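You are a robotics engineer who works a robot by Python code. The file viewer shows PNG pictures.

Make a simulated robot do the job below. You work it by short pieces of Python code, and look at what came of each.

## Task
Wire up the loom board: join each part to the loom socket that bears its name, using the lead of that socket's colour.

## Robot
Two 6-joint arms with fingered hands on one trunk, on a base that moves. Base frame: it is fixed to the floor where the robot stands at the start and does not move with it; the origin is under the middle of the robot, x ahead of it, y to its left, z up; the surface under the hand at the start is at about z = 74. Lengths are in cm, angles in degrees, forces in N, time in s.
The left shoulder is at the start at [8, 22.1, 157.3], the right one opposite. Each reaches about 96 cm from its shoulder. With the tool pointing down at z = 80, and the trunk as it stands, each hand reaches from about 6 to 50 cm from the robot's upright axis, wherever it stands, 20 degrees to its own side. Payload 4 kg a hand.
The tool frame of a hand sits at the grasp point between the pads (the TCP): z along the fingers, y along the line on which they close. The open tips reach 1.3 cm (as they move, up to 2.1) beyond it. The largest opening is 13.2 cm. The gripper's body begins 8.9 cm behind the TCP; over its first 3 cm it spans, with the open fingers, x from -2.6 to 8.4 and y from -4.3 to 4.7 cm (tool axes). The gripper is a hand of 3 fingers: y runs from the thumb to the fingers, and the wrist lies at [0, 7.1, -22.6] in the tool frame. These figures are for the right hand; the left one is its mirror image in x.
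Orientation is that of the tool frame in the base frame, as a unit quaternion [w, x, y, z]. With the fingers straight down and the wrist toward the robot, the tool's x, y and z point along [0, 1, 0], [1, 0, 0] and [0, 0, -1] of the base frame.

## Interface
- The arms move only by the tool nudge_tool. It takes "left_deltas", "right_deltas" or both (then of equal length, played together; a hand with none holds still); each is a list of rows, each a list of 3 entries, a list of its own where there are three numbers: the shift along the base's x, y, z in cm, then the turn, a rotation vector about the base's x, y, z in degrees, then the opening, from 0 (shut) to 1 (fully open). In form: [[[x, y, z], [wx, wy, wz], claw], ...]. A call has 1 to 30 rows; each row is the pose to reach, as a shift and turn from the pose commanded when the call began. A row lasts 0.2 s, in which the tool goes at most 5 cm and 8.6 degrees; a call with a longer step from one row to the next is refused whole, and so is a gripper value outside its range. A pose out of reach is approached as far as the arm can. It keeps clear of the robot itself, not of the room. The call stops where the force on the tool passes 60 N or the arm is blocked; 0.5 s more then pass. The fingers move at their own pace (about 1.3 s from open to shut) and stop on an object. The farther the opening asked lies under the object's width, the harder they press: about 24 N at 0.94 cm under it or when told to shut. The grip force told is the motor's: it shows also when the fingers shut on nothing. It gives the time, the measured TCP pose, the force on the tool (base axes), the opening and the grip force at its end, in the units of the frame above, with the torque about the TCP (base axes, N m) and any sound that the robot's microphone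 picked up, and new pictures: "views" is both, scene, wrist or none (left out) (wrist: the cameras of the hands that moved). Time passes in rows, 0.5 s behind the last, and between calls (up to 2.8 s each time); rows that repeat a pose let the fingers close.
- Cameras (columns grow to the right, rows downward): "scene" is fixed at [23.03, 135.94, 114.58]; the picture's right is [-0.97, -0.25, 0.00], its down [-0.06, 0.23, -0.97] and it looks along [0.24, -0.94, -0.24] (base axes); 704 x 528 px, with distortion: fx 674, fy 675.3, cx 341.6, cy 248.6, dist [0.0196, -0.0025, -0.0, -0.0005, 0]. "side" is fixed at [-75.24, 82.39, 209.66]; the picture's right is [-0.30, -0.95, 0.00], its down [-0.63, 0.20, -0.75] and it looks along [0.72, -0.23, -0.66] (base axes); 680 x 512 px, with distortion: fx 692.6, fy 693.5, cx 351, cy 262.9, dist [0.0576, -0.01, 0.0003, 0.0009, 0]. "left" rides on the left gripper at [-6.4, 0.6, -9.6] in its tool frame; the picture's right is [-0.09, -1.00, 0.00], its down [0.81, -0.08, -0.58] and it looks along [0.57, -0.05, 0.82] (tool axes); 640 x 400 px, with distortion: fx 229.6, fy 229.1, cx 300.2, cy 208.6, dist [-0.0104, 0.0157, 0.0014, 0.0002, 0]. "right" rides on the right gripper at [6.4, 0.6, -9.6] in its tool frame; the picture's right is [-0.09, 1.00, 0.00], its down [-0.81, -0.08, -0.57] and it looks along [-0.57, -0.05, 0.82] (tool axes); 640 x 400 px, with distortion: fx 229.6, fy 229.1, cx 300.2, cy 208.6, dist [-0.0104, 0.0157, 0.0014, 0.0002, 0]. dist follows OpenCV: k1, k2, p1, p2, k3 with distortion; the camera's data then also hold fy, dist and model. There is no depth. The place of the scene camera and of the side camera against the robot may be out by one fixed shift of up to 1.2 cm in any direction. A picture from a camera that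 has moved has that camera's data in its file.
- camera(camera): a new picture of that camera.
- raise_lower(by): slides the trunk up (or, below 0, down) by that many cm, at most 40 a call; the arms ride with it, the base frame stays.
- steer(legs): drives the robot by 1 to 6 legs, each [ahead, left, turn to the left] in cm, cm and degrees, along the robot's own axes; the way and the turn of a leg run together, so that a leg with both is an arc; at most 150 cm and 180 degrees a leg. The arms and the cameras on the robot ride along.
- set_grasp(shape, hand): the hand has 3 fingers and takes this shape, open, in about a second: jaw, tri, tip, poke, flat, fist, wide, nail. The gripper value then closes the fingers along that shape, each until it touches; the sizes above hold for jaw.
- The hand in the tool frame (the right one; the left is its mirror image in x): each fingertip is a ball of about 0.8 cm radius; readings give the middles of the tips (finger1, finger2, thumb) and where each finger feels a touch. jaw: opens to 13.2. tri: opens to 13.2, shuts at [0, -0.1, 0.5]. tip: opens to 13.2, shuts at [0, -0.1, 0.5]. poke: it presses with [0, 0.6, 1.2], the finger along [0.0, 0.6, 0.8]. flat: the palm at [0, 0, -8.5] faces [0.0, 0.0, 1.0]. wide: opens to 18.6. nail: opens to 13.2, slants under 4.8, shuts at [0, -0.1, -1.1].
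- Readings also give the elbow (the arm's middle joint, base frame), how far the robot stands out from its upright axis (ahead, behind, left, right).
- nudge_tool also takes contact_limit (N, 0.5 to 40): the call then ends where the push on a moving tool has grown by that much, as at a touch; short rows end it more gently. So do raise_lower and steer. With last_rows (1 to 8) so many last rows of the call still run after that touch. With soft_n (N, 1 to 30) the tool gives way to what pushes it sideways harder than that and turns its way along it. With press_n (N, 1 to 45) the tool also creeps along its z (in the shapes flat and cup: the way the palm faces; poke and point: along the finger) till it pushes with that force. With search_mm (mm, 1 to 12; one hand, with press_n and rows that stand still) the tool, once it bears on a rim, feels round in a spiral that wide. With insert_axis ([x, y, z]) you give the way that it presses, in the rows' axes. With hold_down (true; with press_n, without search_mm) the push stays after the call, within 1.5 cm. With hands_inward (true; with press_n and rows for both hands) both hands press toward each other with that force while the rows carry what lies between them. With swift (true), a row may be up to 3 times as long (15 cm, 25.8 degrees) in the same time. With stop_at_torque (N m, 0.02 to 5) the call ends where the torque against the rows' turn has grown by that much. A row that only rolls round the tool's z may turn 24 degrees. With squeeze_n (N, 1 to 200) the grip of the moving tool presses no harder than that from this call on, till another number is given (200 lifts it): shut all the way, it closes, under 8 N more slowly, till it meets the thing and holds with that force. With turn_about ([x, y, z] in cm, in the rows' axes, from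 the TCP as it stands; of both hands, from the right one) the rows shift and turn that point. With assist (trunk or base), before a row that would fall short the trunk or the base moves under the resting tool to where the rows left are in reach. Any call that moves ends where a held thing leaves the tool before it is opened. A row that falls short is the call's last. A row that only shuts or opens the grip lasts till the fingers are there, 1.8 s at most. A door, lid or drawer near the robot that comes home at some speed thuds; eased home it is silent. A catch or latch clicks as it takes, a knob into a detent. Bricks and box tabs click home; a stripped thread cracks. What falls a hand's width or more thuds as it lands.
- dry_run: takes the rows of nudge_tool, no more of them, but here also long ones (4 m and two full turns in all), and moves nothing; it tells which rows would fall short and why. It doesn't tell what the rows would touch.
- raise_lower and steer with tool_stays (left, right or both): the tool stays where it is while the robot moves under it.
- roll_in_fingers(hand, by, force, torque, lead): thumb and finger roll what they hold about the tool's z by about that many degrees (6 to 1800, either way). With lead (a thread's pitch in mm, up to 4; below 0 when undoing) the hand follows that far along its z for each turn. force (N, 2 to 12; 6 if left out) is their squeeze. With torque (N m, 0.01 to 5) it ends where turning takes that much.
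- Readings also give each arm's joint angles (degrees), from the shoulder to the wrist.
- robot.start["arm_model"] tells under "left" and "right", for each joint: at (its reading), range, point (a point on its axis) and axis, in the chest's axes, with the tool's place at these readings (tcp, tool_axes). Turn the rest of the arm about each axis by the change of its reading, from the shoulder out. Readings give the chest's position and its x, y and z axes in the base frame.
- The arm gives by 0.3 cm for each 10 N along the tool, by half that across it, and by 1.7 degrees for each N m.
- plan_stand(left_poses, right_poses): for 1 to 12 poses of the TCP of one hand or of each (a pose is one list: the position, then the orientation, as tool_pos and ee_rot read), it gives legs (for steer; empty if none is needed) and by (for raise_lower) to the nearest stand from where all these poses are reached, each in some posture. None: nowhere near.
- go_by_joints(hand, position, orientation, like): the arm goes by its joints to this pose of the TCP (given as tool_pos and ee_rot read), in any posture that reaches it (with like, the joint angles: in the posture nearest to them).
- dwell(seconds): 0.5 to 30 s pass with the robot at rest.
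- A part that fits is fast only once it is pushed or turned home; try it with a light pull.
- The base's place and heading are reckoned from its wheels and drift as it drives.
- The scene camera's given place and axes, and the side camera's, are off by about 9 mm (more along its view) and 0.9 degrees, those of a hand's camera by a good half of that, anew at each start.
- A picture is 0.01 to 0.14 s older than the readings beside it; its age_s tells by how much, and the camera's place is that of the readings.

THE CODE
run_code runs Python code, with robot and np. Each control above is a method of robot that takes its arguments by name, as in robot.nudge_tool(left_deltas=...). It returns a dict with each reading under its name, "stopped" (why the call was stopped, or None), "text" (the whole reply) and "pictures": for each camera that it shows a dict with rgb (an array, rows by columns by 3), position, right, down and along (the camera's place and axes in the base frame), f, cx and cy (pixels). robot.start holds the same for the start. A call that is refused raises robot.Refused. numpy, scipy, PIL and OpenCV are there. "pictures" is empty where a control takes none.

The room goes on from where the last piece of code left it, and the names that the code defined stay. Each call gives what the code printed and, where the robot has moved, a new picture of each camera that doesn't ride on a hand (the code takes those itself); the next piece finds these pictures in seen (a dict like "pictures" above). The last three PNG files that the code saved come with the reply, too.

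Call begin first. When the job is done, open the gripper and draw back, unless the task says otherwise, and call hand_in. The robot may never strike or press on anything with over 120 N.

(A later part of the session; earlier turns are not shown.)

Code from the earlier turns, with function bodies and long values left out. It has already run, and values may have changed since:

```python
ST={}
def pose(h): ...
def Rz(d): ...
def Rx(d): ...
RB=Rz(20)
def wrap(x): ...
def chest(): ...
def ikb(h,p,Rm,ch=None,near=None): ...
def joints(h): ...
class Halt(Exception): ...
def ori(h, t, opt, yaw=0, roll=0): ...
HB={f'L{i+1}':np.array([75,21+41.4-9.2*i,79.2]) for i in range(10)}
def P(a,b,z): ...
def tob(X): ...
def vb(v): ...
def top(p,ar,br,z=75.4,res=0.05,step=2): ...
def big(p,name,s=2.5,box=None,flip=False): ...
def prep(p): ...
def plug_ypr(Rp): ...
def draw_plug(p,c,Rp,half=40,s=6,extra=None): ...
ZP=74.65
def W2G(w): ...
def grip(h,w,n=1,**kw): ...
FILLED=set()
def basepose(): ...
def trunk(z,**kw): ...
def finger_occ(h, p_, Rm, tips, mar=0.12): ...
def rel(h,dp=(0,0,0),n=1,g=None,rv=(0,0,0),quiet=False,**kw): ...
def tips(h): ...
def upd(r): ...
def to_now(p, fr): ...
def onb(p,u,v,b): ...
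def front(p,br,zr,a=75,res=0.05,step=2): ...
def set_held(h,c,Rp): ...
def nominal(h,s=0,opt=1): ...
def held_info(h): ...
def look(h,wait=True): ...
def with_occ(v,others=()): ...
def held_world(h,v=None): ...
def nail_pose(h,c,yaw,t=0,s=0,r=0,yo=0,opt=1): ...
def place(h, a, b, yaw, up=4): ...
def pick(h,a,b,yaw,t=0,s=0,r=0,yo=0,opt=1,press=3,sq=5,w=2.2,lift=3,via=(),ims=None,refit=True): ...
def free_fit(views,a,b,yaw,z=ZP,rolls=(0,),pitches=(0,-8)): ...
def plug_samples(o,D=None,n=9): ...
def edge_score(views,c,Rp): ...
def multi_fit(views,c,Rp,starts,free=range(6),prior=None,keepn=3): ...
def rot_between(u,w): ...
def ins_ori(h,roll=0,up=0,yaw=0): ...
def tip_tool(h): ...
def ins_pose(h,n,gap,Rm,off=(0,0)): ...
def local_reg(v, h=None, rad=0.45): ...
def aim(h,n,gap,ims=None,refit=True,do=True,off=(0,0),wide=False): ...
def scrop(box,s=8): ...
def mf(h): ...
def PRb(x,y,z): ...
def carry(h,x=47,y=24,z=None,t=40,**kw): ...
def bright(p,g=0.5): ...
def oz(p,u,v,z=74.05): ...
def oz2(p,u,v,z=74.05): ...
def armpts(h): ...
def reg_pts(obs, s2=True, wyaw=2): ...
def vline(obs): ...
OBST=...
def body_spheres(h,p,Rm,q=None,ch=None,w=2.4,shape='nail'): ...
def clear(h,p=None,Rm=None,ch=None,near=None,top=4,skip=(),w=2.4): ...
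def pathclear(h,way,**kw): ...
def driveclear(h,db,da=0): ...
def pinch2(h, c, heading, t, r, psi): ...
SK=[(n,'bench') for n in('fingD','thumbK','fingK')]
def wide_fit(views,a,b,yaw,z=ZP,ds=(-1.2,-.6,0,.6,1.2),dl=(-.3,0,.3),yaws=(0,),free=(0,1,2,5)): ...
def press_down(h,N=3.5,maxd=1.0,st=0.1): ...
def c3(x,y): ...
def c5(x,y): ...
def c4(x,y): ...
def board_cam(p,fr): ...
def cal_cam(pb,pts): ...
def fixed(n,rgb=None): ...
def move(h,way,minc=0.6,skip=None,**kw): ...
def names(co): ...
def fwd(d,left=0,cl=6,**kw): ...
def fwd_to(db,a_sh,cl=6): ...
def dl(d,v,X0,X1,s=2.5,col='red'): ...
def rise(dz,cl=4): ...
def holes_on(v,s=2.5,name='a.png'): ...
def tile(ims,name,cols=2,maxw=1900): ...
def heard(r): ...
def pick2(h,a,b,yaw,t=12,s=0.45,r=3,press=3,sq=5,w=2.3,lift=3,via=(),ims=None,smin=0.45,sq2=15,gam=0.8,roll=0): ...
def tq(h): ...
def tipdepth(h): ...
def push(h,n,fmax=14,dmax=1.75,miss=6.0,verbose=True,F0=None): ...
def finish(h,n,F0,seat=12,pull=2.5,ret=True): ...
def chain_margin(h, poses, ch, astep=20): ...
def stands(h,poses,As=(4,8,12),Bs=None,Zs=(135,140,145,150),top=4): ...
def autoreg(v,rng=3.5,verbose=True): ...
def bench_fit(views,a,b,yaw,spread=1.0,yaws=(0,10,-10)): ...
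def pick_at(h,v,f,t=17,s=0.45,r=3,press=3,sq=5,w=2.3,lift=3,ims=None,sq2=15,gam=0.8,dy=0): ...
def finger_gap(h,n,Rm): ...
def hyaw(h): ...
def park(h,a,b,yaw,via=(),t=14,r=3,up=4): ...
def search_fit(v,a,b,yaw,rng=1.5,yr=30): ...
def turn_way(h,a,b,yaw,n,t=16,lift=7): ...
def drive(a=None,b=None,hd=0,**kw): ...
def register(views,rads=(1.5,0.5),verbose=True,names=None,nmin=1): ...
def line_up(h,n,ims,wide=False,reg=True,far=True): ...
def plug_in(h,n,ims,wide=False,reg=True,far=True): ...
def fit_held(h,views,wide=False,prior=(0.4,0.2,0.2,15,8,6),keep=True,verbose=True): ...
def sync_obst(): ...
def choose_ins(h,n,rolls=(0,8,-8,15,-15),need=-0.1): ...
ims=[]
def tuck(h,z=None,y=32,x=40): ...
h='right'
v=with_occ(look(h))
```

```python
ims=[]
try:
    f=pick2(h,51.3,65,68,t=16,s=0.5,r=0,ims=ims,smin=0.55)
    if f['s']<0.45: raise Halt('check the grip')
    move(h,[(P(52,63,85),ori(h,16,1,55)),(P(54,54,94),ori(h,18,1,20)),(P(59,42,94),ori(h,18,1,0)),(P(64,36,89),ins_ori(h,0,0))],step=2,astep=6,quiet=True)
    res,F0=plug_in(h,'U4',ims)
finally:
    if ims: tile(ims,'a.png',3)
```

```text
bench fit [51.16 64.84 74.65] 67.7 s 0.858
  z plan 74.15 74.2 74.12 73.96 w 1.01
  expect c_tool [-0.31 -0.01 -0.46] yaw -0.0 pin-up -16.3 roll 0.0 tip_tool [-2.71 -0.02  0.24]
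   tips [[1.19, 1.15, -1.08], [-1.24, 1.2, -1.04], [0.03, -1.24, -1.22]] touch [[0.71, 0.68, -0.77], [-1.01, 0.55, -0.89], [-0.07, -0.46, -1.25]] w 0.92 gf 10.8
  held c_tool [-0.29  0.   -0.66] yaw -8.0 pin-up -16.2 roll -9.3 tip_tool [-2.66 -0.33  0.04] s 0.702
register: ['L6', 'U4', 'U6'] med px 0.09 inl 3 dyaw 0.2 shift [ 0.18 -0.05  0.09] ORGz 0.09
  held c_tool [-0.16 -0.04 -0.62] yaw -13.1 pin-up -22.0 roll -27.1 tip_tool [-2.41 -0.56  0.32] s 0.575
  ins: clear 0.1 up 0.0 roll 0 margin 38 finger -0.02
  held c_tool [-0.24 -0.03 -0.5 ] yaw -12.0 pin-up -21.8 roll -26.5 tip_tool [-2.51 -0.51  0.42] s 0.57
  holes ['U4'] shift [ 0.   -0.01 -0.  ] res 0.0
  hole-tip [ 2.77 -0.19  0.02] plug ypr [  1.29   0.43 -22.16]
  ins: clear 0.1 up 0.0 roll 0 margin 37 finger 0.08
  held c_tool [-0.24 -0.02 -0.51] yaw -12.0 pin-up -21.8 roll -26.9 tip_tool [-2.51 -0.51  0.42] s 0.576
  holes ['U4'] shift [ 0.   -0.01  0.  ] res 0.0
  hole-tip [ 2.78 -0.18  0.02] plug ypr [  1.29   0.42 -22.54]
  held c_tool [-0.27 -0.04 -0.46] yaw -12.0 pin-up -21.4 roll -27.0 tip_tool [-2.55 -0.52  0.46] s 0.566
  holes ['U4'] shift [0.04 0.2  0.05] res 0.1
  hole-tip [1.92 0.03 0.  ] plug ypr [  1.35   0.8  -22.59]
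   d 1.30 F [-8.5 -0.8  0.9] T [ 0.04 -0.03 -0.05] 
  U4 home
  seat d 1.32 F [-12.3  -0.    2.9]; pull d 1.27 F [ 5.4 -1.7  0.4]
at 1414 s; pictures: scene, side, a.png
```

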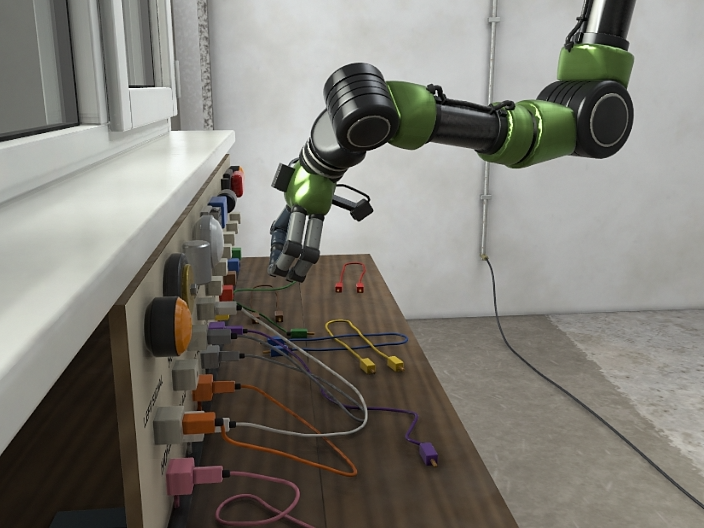

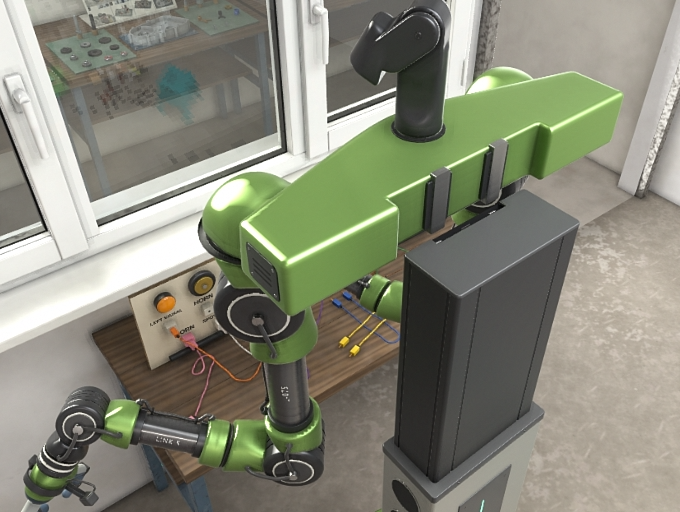

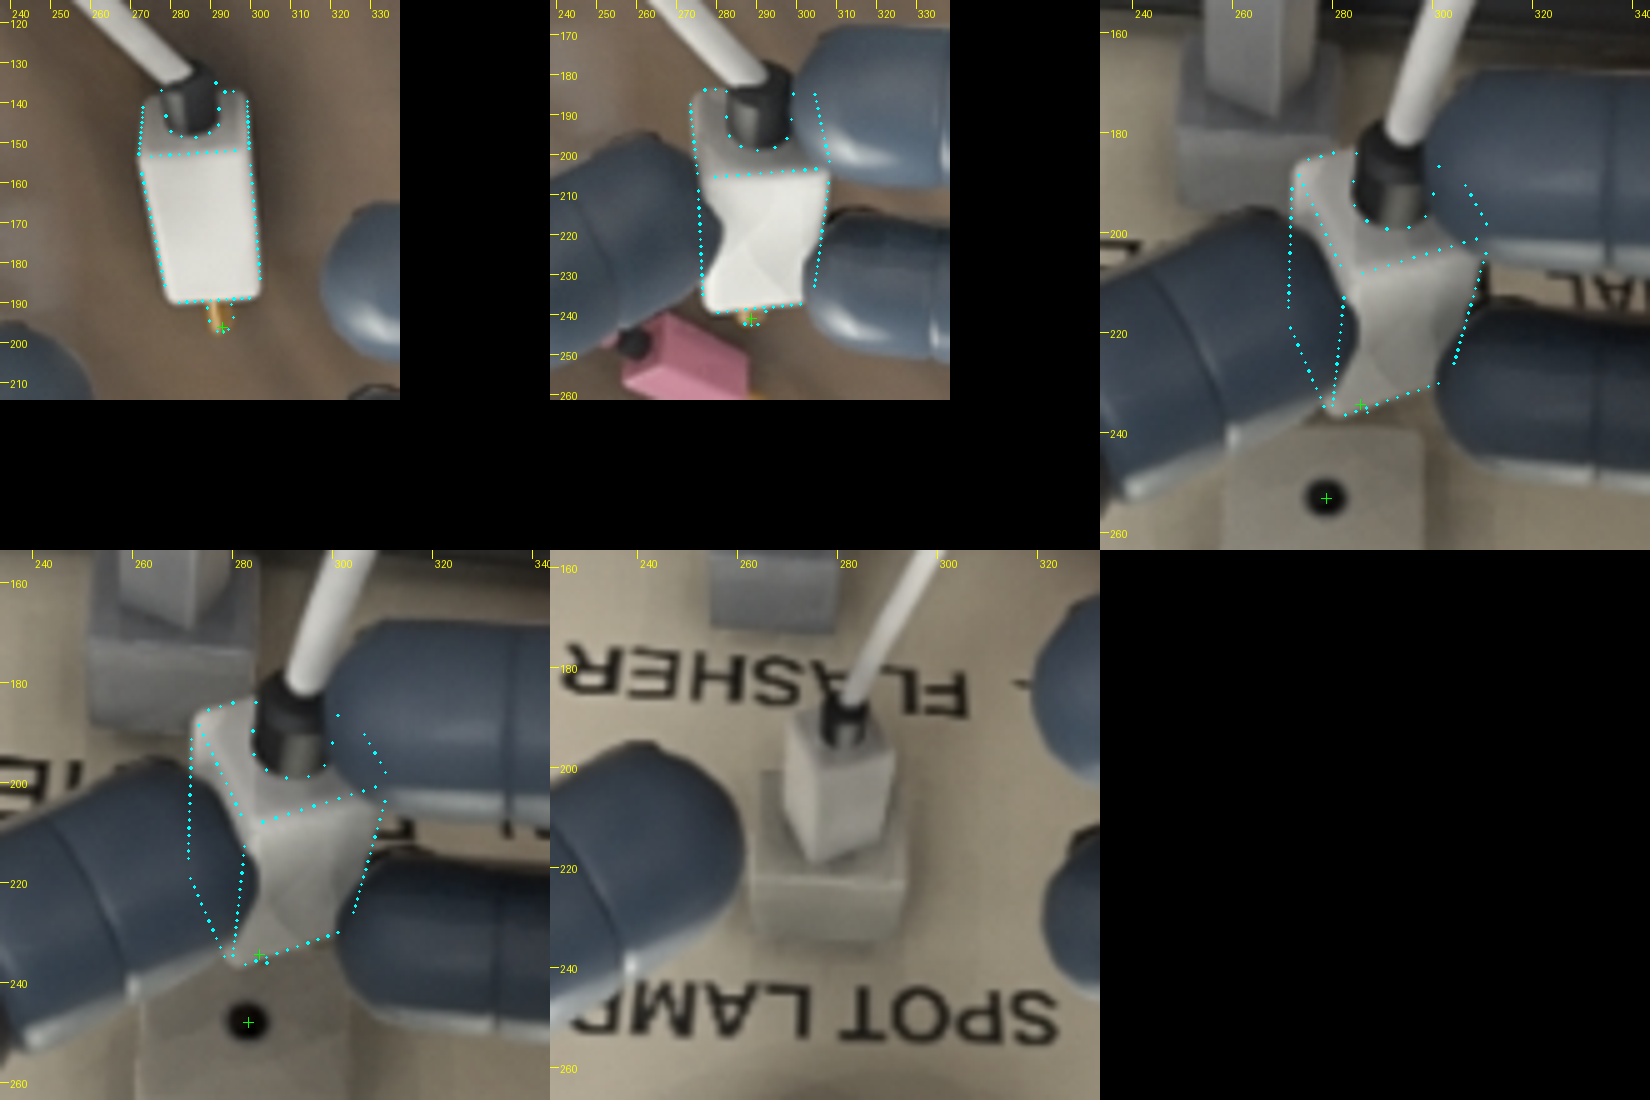

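```python
sync_obst()
Wp=turn_way('right',57,73,100,'U2');print(chain_margin('right',Wp,chest())[0],stands('right',Wp,As=(10,),Zs=(140,146),top=5))
```

```text
6.0 [(13.1, 10, 71.0, 146), (12.5, 10, 64.0, 146), (10.5, 10, 71.0, 140), (8.7, 10, 56.0, 146), (5.5, 10, 64.0, 140)]
at 1414 s; pictures: none, as the robot has not moved
```

```python
move(h,[(P(62,38,94),None),(P(54,44,94),ori(h,14,1,15))],step=3,quiet=True)
tuck('left',y=44,x=32)
drive(10,64,0)
v=with_occ(look(h));register([v],(1.0,0.4));print(basepose())
ims=[]
try:
    f=pick2(h,57,73,100,t=16,s=0.5,r=0,ims=ims,smin=0.55,via=[(P(54,68,86),ori(h,16,1,70))])
finally:
    if ims: tile(ims,'a.png',3)
```

```text
base [10.4 63.1  1. ] None
register: ['U2'] med px 0.0 inl 1 dyaw 0.0 shift [ 0.14  0.06 -0.09] ORGz 0.0
(np.float64(10.271629687740043), np.float64(63.41628712234555), np.float64(1.005033085332638))
  bench fit [56.95 72.78 74.65] 103.1 s 0.717
  z plan 74.15 74.28 74.08 74.04 w 1.03
  expect c_tool [-0.35 -0.11 -0.61] yaw 0.4 pin-up -16.2 roll 0.2 tip_tool [-2.75 -0.09  0.08]
   tips [[1.19, 1.32, -1.16], [-1.12, 1.23, -1.06], [0.03, -1.16, -1.33]] touch [[0.79, 0.73, -0.88], [-0.94, 0.72, -0.91], [-0.11, -0.53, -1.16]] w 0.88 gf 10.5
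  held c_tool [-0.27  0.08 -0.61] yaw -7.5 pin-up -15.7 roll -8.4 tip_tool [-2.66 -0.23  0.07] s 0.68
at 1433 s; pictures: scene, side, a.png
```

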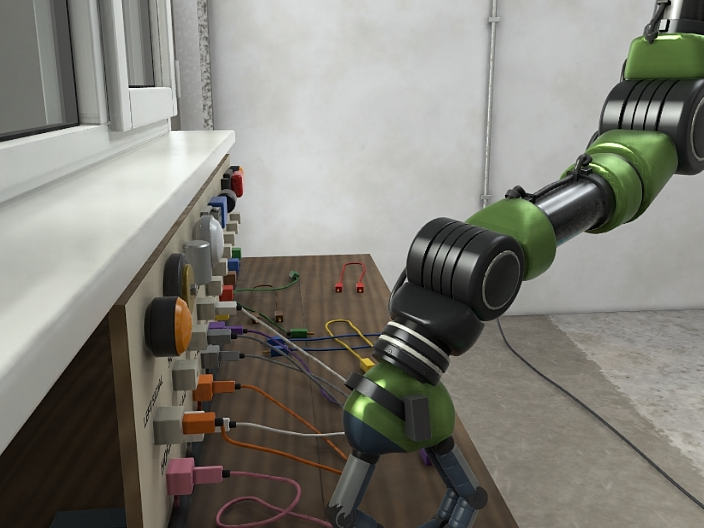

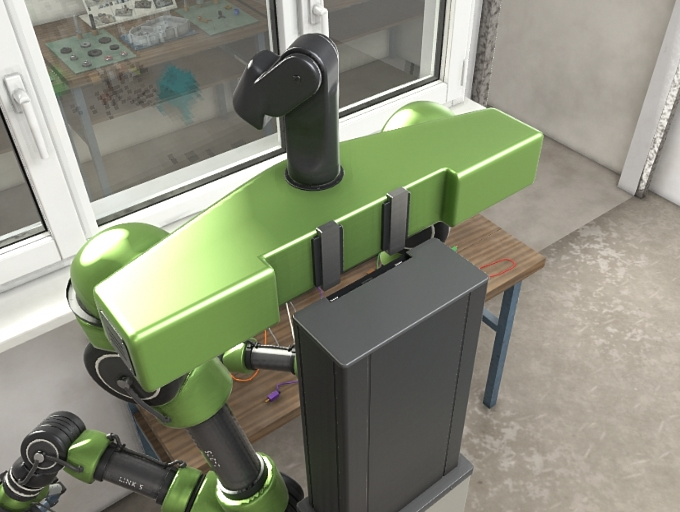

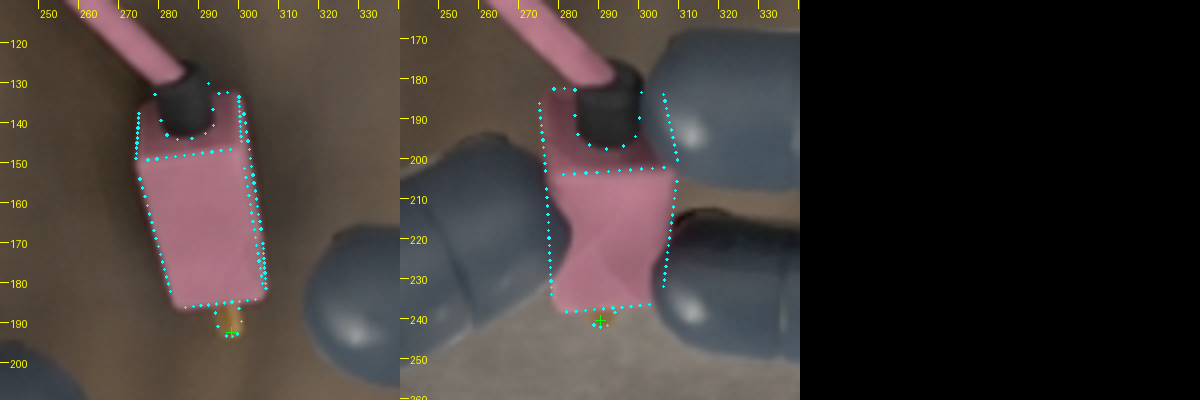

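```python
move(h,[(P(59,71,83),ori(h,16,1,80)),(P(61,65,87),ori(h,18,1,35)),(P(64,57,87.5),ins_ori(h,0,0))],step=1.2,astep=5,contact_limit=2.5)
v=look(h);tile([big(v,None,1.5),scrop((140,330,420,528),3)],'a.png')
```

```text
right t 1442.8 pos [64.06 56.83 87.65] F [0.06 0.19 0.4 ] w 0.87 gf 10.1 q [-28.3, 9.0, 0.0, 87.4, -42.8, -97.2, -68.0] stopped None
at 1443 s; pictures: scene, side, a.png
```

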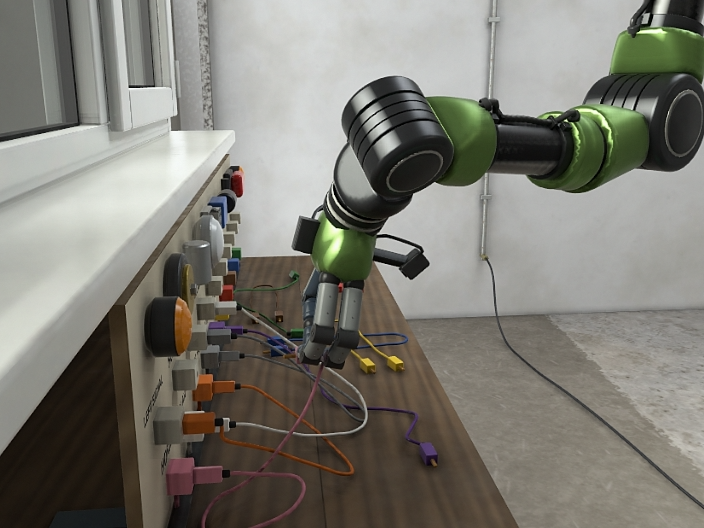

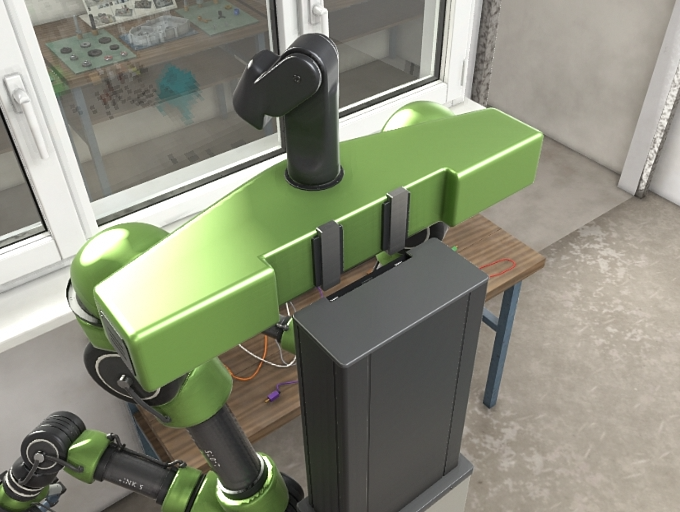

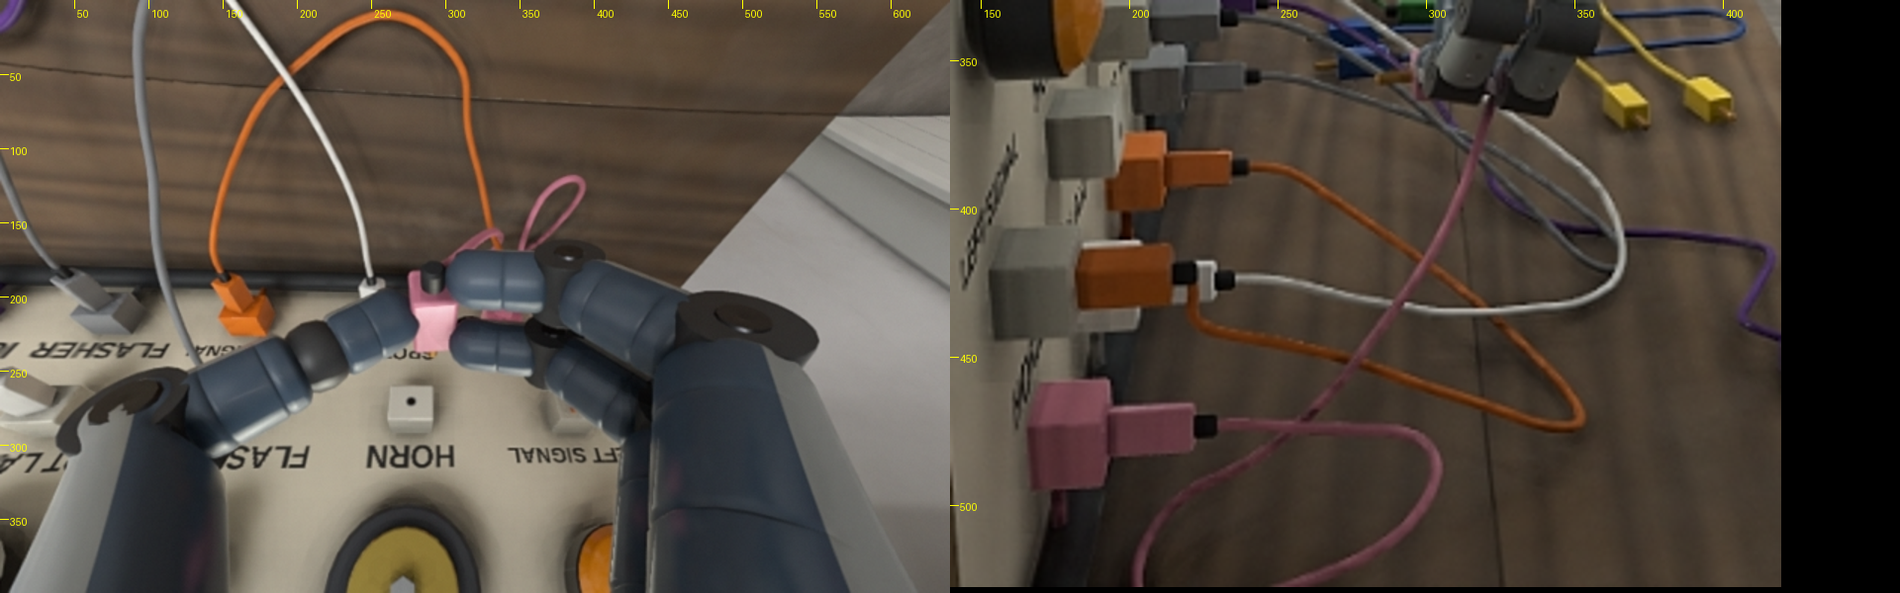

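```python
ims=[]
try: res,F0=plug_in(h,'U2',ims,wide=True)
finally:
    if ims: tile(ims,'a.png',3)
```

```text
register: ['U2'] med px 0.0 inl 1 dyaw -0.0 shift [-0.04  0.03 -0.  ] ORGz -0.0
  held c_tool [-0.28  0.04 -0.53] yaw -6.9 pin-up -17.2 roll -7.9 tip_tool [-2.65 -0.24  0.21] s 0.709
  ins: clear -0.1 up 1.5 roll 0 margin 30 finger 0.02
  held c_tool [-0.31  0.05 -0.57] yaw -10.3 pin-up -15.5 roll -13.2 tip_tool [-2.68 -0.38  0.1 ] s 0.61
  holes ['U2'] shift [-0.02 -0.04 -0.05] res 0.1
  hole-tip [ 3.16 -0.01 -0.03] plug ypr [ -3.77   3.18 -10.14]
  ins: clear 0.0 up 1.5 roll 0 margin 31 finger 0.09
  held c_tool [-0.31  0.06 -0.58] yaw -10.4 pin-up -15.4 roll -13.6 tip_tool [-2.68 -0.38  0.09] s 0.598
  holes ['U2'] shift [-0.02 -0.06 -0.04] res 0.1
  hole-tip [ 2.41 -0.06 -0.07] plug ypr [  0.03   1.7  -10.6 ]
  held c_tool [-0.28  0.07 -0.62] yaw -10.5 pin-up -15.9 roll -13.9 tip_tool [-2.64 -0.37  0.06] s 0.619
  holes ['U2'] shift [-0.01 -0.05 -0.02] res 0.1
  hole-tip [ 2.01 -0.02 -0.09] plug ypr [ -0.16   1.24 -10.71]
   d 1.21 F [-9.3  0.1  2.9] T [-0.02 -0.15  0.02] heard: snap
  U2 home
  seat d 1.24 F [-12.2  -0.2   3.4]; pull d 1.19 F [ 2.6 -1.3  2.4]
at 1477 s; pictures: scene, side, a.png
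```

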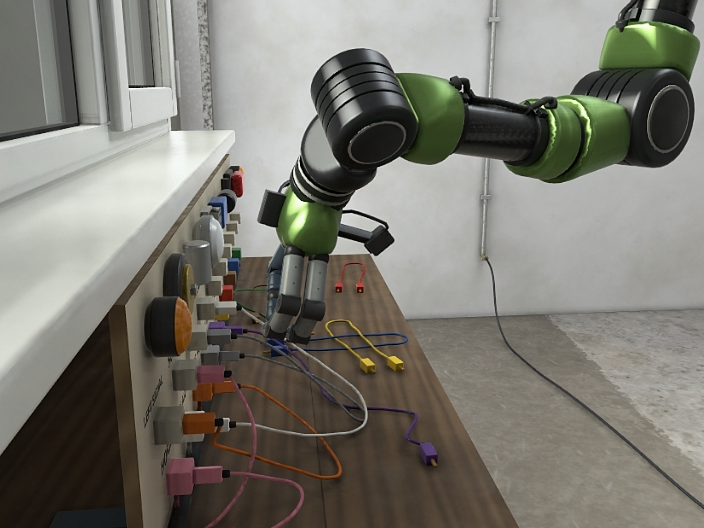

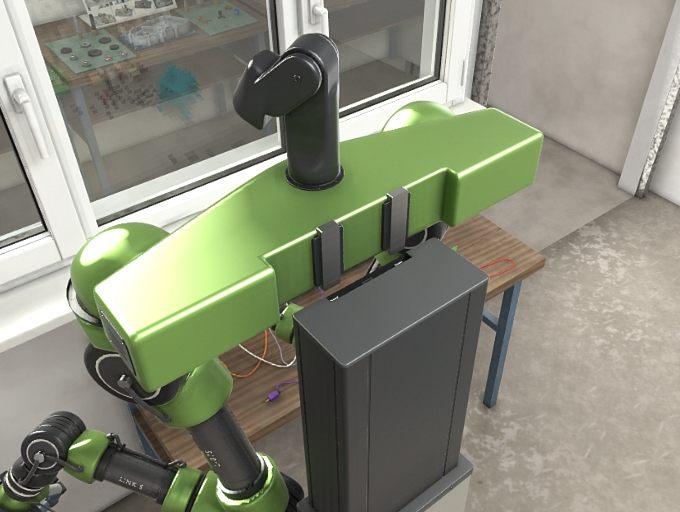

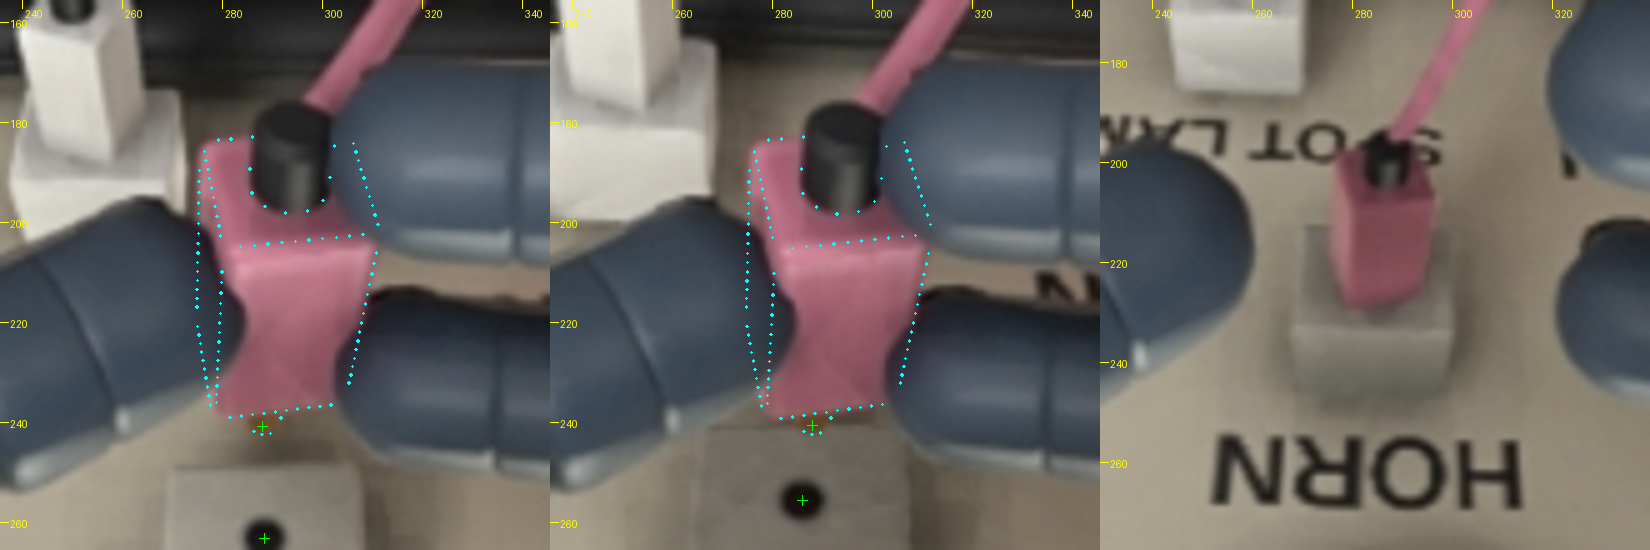

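```python
sync_obst();move(h,(P(62,54,95),None),step=2.5,quiet=True)
tuck('right');tuck('left')
drive(10,5,0)
h='right';grip(h,6);move(h,(P(48,0,98),ori(h,8,1,0)),step=3.5,quiet=True)
v=with_occ(look(h));autoreg(v,1.5);print(basepose())
top(v,(44,77),(-34,44),74.5,0.043,4).save('a.png')
```

```text
base [9.6 6.3 0.9] None
Traceback (most recent call last):
  File "code182", line 4, in <module>
    h='right';grip(h,6);move(h,(P(48,0,98),ori(h,8,1,0)),step=3.5,quiet=True)
                        ~~~~^^^^^^^^^^^^^^^^^^^^^^^^^^^^^^^^^^^^^^^^^^^^^^^^^
  File "code69", line 17, in move
    return _move0(h,w2,**kw)
  File "code7", line 70, in move
    if (m<minm or j>45) and not force: raise Halt(f'path bad: margin {m} jump {j} q {q}')
                                       ^^^^^^^^^^^^^^^^^^^^^^^^^^^^^^^^^^^^^^^^^^^^^^^^^^
Halt: path bad: margin -15.5 jump 8.3 q [ -40.93    0.57    0.    115.98  -46.73 -130.54  -72.37]
at 1486 s; pictures: scene, side
```

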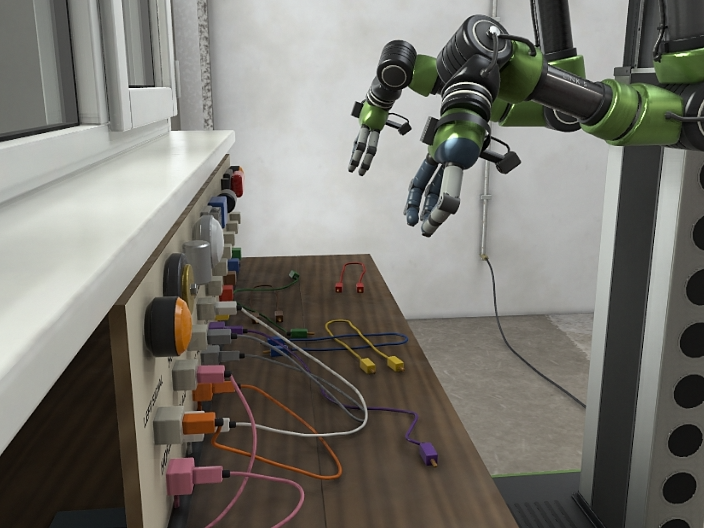

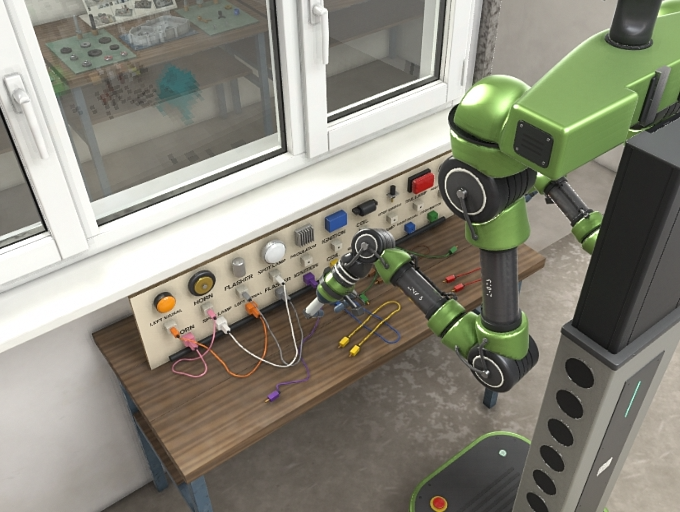

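```python
grip(h,8);move(h,(P(50,-2,96),ori(h,20,1,10)),step=3.5,quiet=True)
v=with_occ(look(h));autoreg(v,1.5);print(basepose())
top(v,(44,77),(-34,44),74.5,0.043,4).save('a.png')
```

```text
coarse 0.277 -0.75 [-0.1 -0.5  0. ]
register: ['L7', 'L8', 'L9', 'U6', 'U7', 'U8', 'U9'] med px 0.1 inl 7 dyaw 0.74 shift [-0.01 -0.11  0.02] ORGz 0.02
(np.float64(9.67848907898787), np.float64(5.374764052333743), np.float64(0.9100854110583327))
at 1489 s; pictures: scene, side, a.png
```

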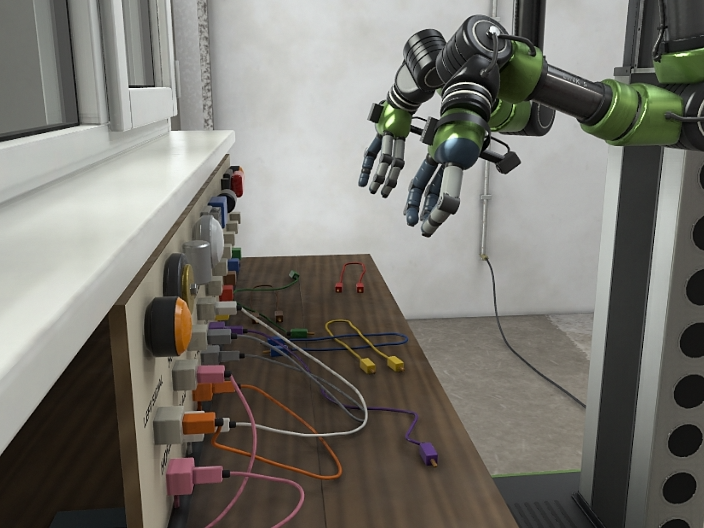

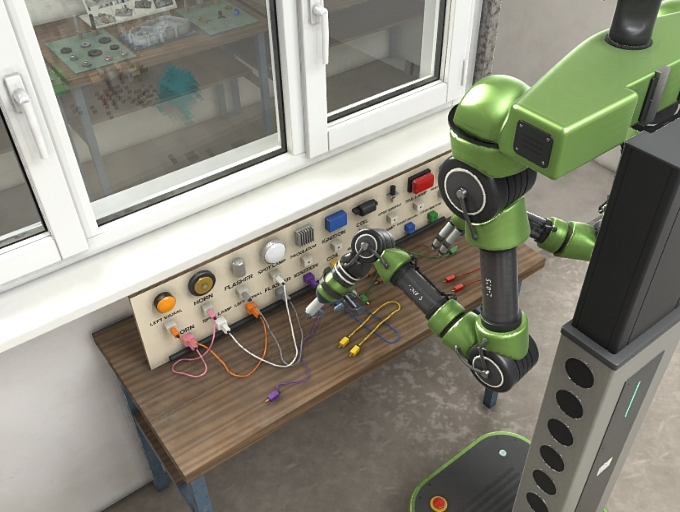

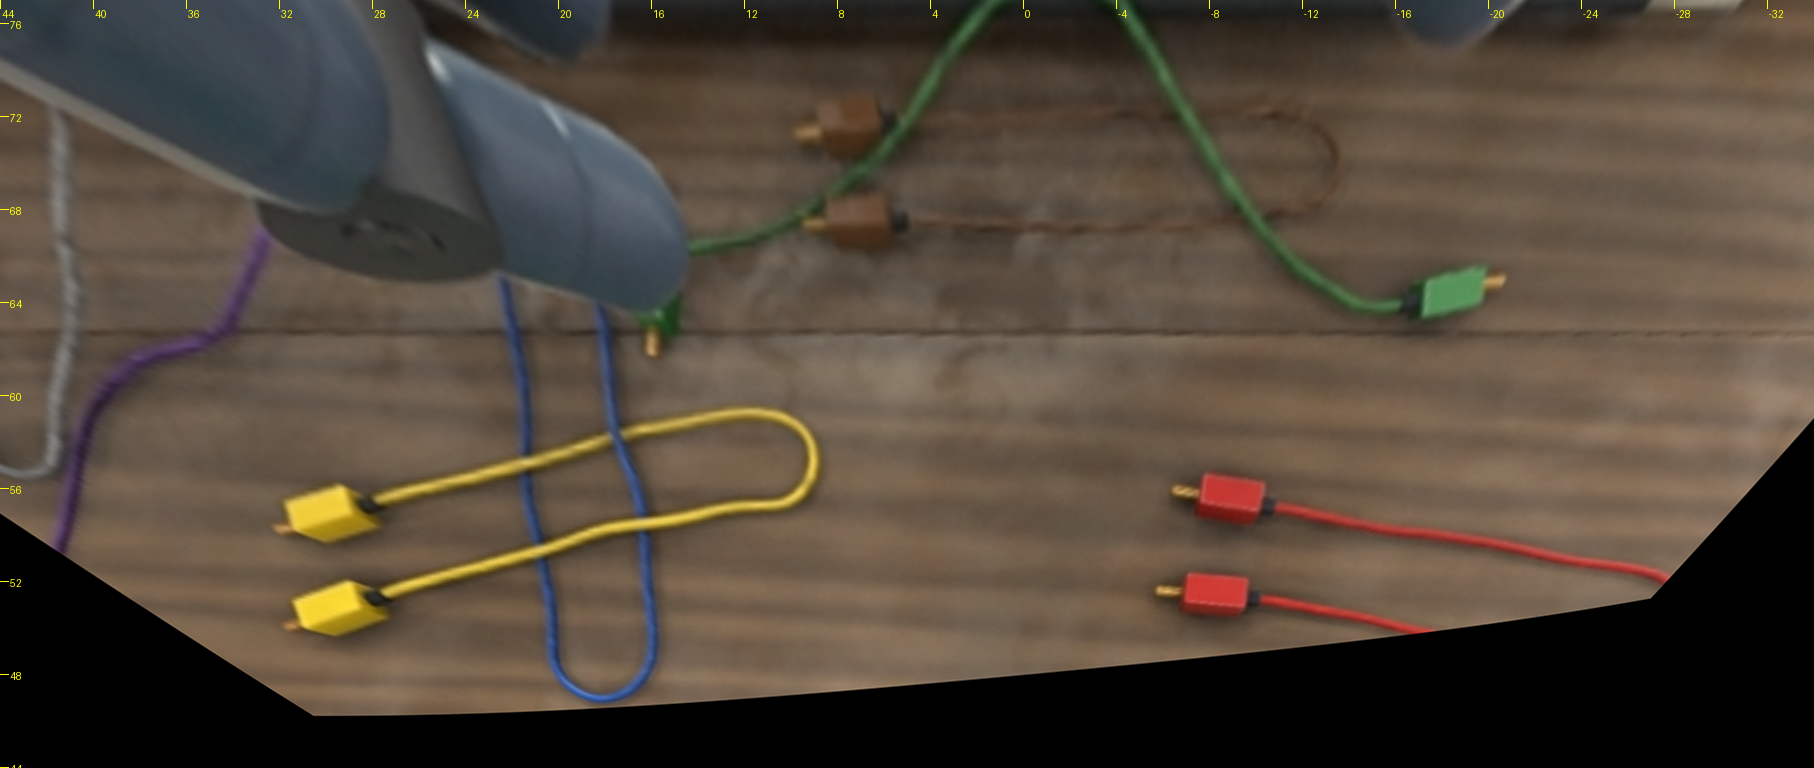

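```python
grip('right',2.3);tuck('right',y=46,x=34)
h='left'
print(stands('left',turn_way('left',64.2,-18.5,-78,'L10'),As=(10,),Zs=(146,),top=6))
drive(10,-24,0)
move(h,(P(54,-10,88),ori(h,14,1,-20)),step=3.5,quiet=True)
v=with_occ(look(h));register([v],(1.0,0.4));print(basepose())
ims=[]
try: f=pick2(h,64.2,-18.5,-78,t=15,s=0.5,r=0,ims=ims,smin=0.55)
finally:
    if ims: tile(ims,'a.png',3)
```

```text
[(20.4, 10, -26.0, 146), (9.1, 10, -34.0, 146)]
base [ 10.5 -22.7   0.9] None
register: ['L6', 'L7', 'L9', 'L10', 'U6', 'U9', 'U10'] med px 0.16 inl 7 dyaw -0.14 shift [ 0.18 -0.24 -0.02] ORGz 0.0
(np.float64(10.369439775640895), np.float64(-23.350233626876125), np.float64(1.046072349179095))
  bench fit [ 64.09 -17.47  74.65] -77.1 s 0.353
Traceback (most recent call last):
  File "code184", line 8, in <module>
    try: f=pick2(h,64.2,-18.5,-78,t=15,s=0.5,r=0,ims=ims,smin=0.55)
           ~~~~~^^^^^^^^^^^^^^^^^^^^^^^^^^^^^^^^^^^^^^^^^^^^^^^^^^^
  File "code119", line 10, in pick2
    if f['s']<smin: raise Halt('poor fit')
                    ^^^^^^^^^^^^^^^^^^^^^^
Halt: poor fit
at 1502 s; pictures: scene, side, a.png
```

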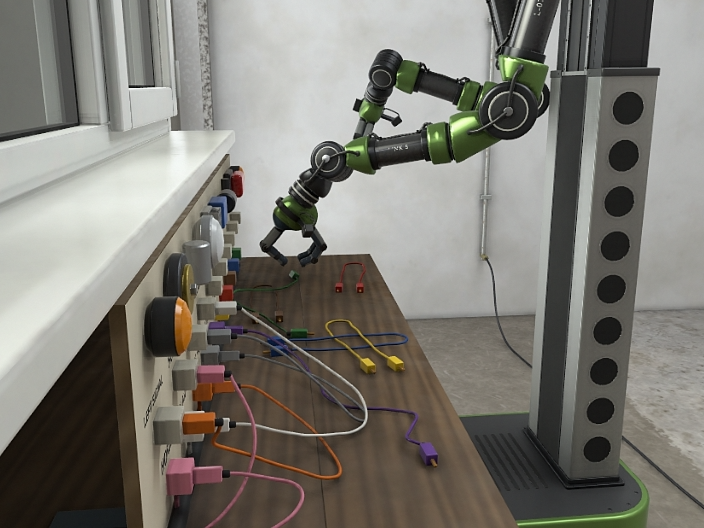

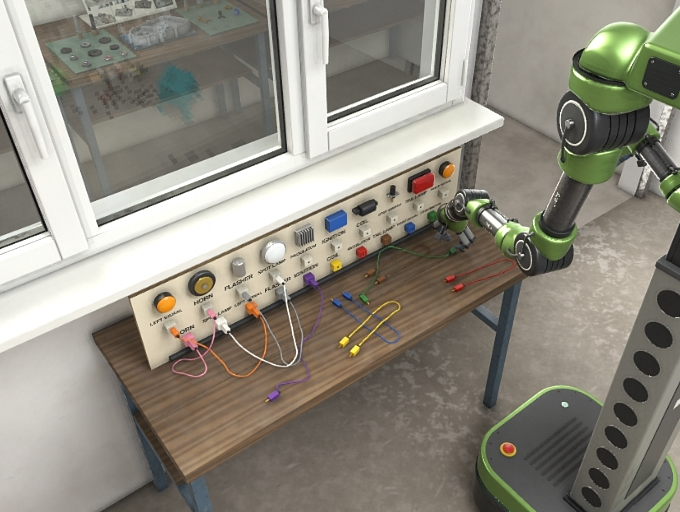

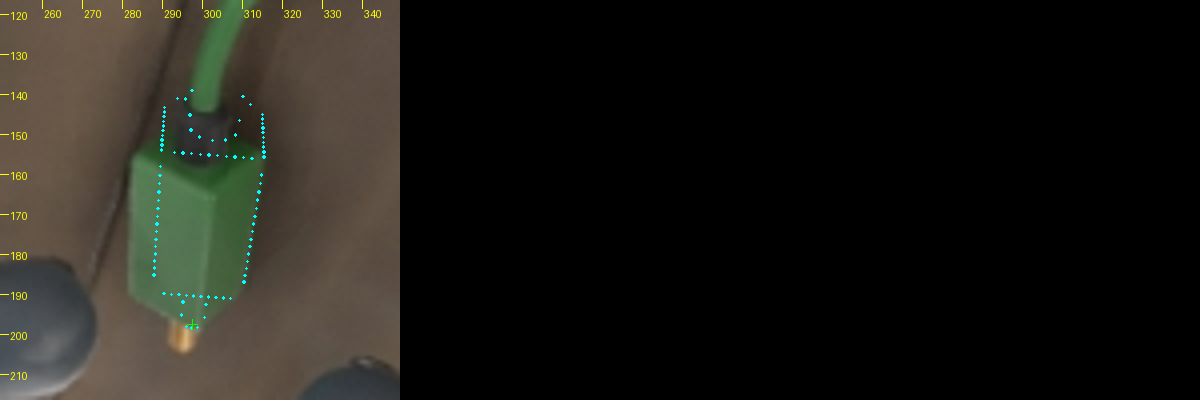

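```python
def rolled_fit(v,a,b,yaw,rolls=(-40,-25,25,40),rng=(-.6,-.3,0,.3,.6)):
    best=None
    for ro in rolls:
        z=74.04+0.65*abs(np.sin(np.radians(ro)))+0.61*np.cos(np.radians(ro))
        f=multi_fit([v],P(a,b,z),RB@Rz(yaw)@Rx(ro),[(d,l,0,0,0,0) for d in rng for l in(-.3,0,.3)],free=(0,1,2,3,5),prior=(2,2,0.15,20,10,20))[0]
        if best is None or f['s']>best['s']: best=f
    best['yaw']=yaw+wrap(plug_ypr(best['R'])[0]-yaw);print('  rolled fit',tob(best['c']),plug_ypr(best['R']),best['s']);return best
v=with_occ(bright(look(h),0.8));f=rolled_fit(v,64.2,-18.3,-78)
ims=[draw_plug(v,f['c'],f['R'],50,4)]
try:
    if f['s']>0.55:
        f['c']=P(*tob(f['c'])[:2],ZP);grip(h,2.7);f=pick_at(h,v,f,t=14,s=0.5,r=0,w=2.7,ims=ims)
finally: tile(ims,'a.png',3)
```

```text
rolled fit [ 63.95 -17.56  75.12] [-77.43   0.1   33.56] 0.759
  z plan 74.10 74.28 73.96 73.92 w 0.96
  expect c_tool [ 0.4   0.03 -0.64] yaw -0.0 pin-up -14.2 roll 0.3 tip_tool [ 2.82  0.04 -0.03]
   tips [[-1.2, 1.1, -1.06], [1.21, 1.31, -1.08], [-0.02, -1.2, -1.26]] touch [[-1.0, 0.51, -0.99], [1.02, 0.64, -0.93], [-0.05, -0.73, -0.96]] w 0.84 gf 14.1
  held c_tool [ 0.54 -0.13 -0.71] yaw 6.2 pin-up -15.3 roll 24.7 tip_tool [ 2.94 -0.39 -0.05] s 0.686
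at 1511 s; pictures: scene, side, a.png
```

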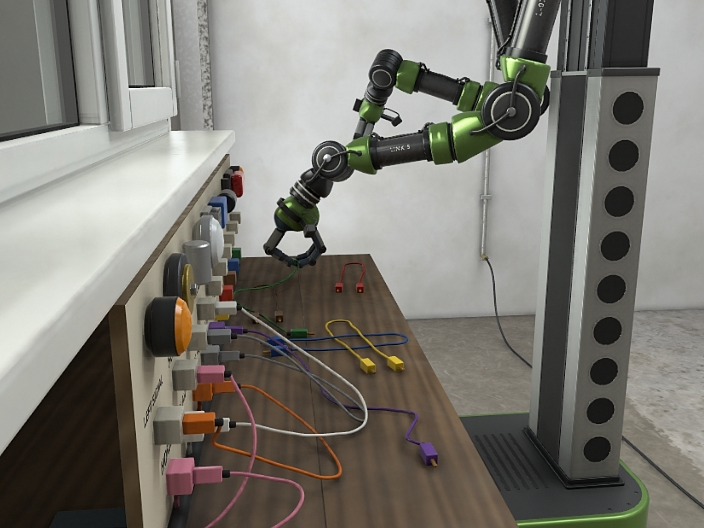

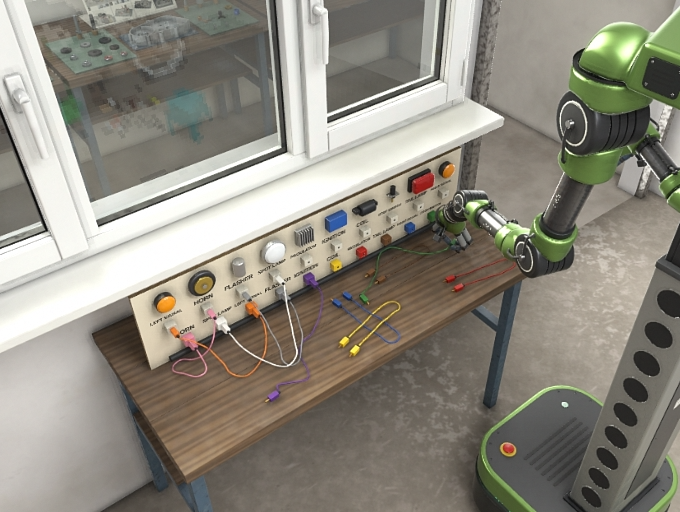

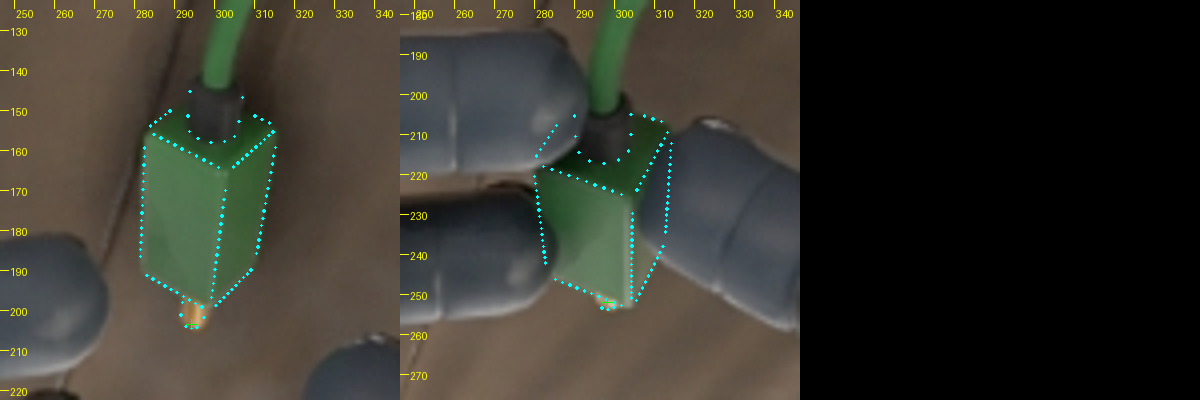

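```python
ims=[];box=(215,230,385,380)
for w_ in [[(P(62,-13,84),ori(h,20,1,-65)),(P(62,-3,94),ori(h,28,1,-40))],[(P(65,8,102),ori(h,38,1,-15))]]:
    move(h,w_,step=1.5,astep=5,quiet=True);ims.append(scrop(box,2.7))
for dz in (6,6):
    r=upd(robot.raise_lower(by=float(dz),contact_limit=3));ims.append(scrop(box,2.7));print(r['stopped'],tob(pose(h)[0]),vb(ST[h+'_force']))
for tgt in ((67,12,119),(65,11,125)):
    move(h,(P(*tgt),ori(h,50,1,-5)),step=0.7,astep=2,quiet=True);upd(robot.dwell(seconds=0.5));ims.append(scrop(box,2.7))
tile(ims,'a.png',3)
```

```text
None [ 64.89   7.97 108.07] [ 0.15  0.48 -0.4 ]
None [ 65.07   8.06 113.99] [-0.24  0.91  0.  ]
at 1534 s; pictures: scene, side, a.png
```

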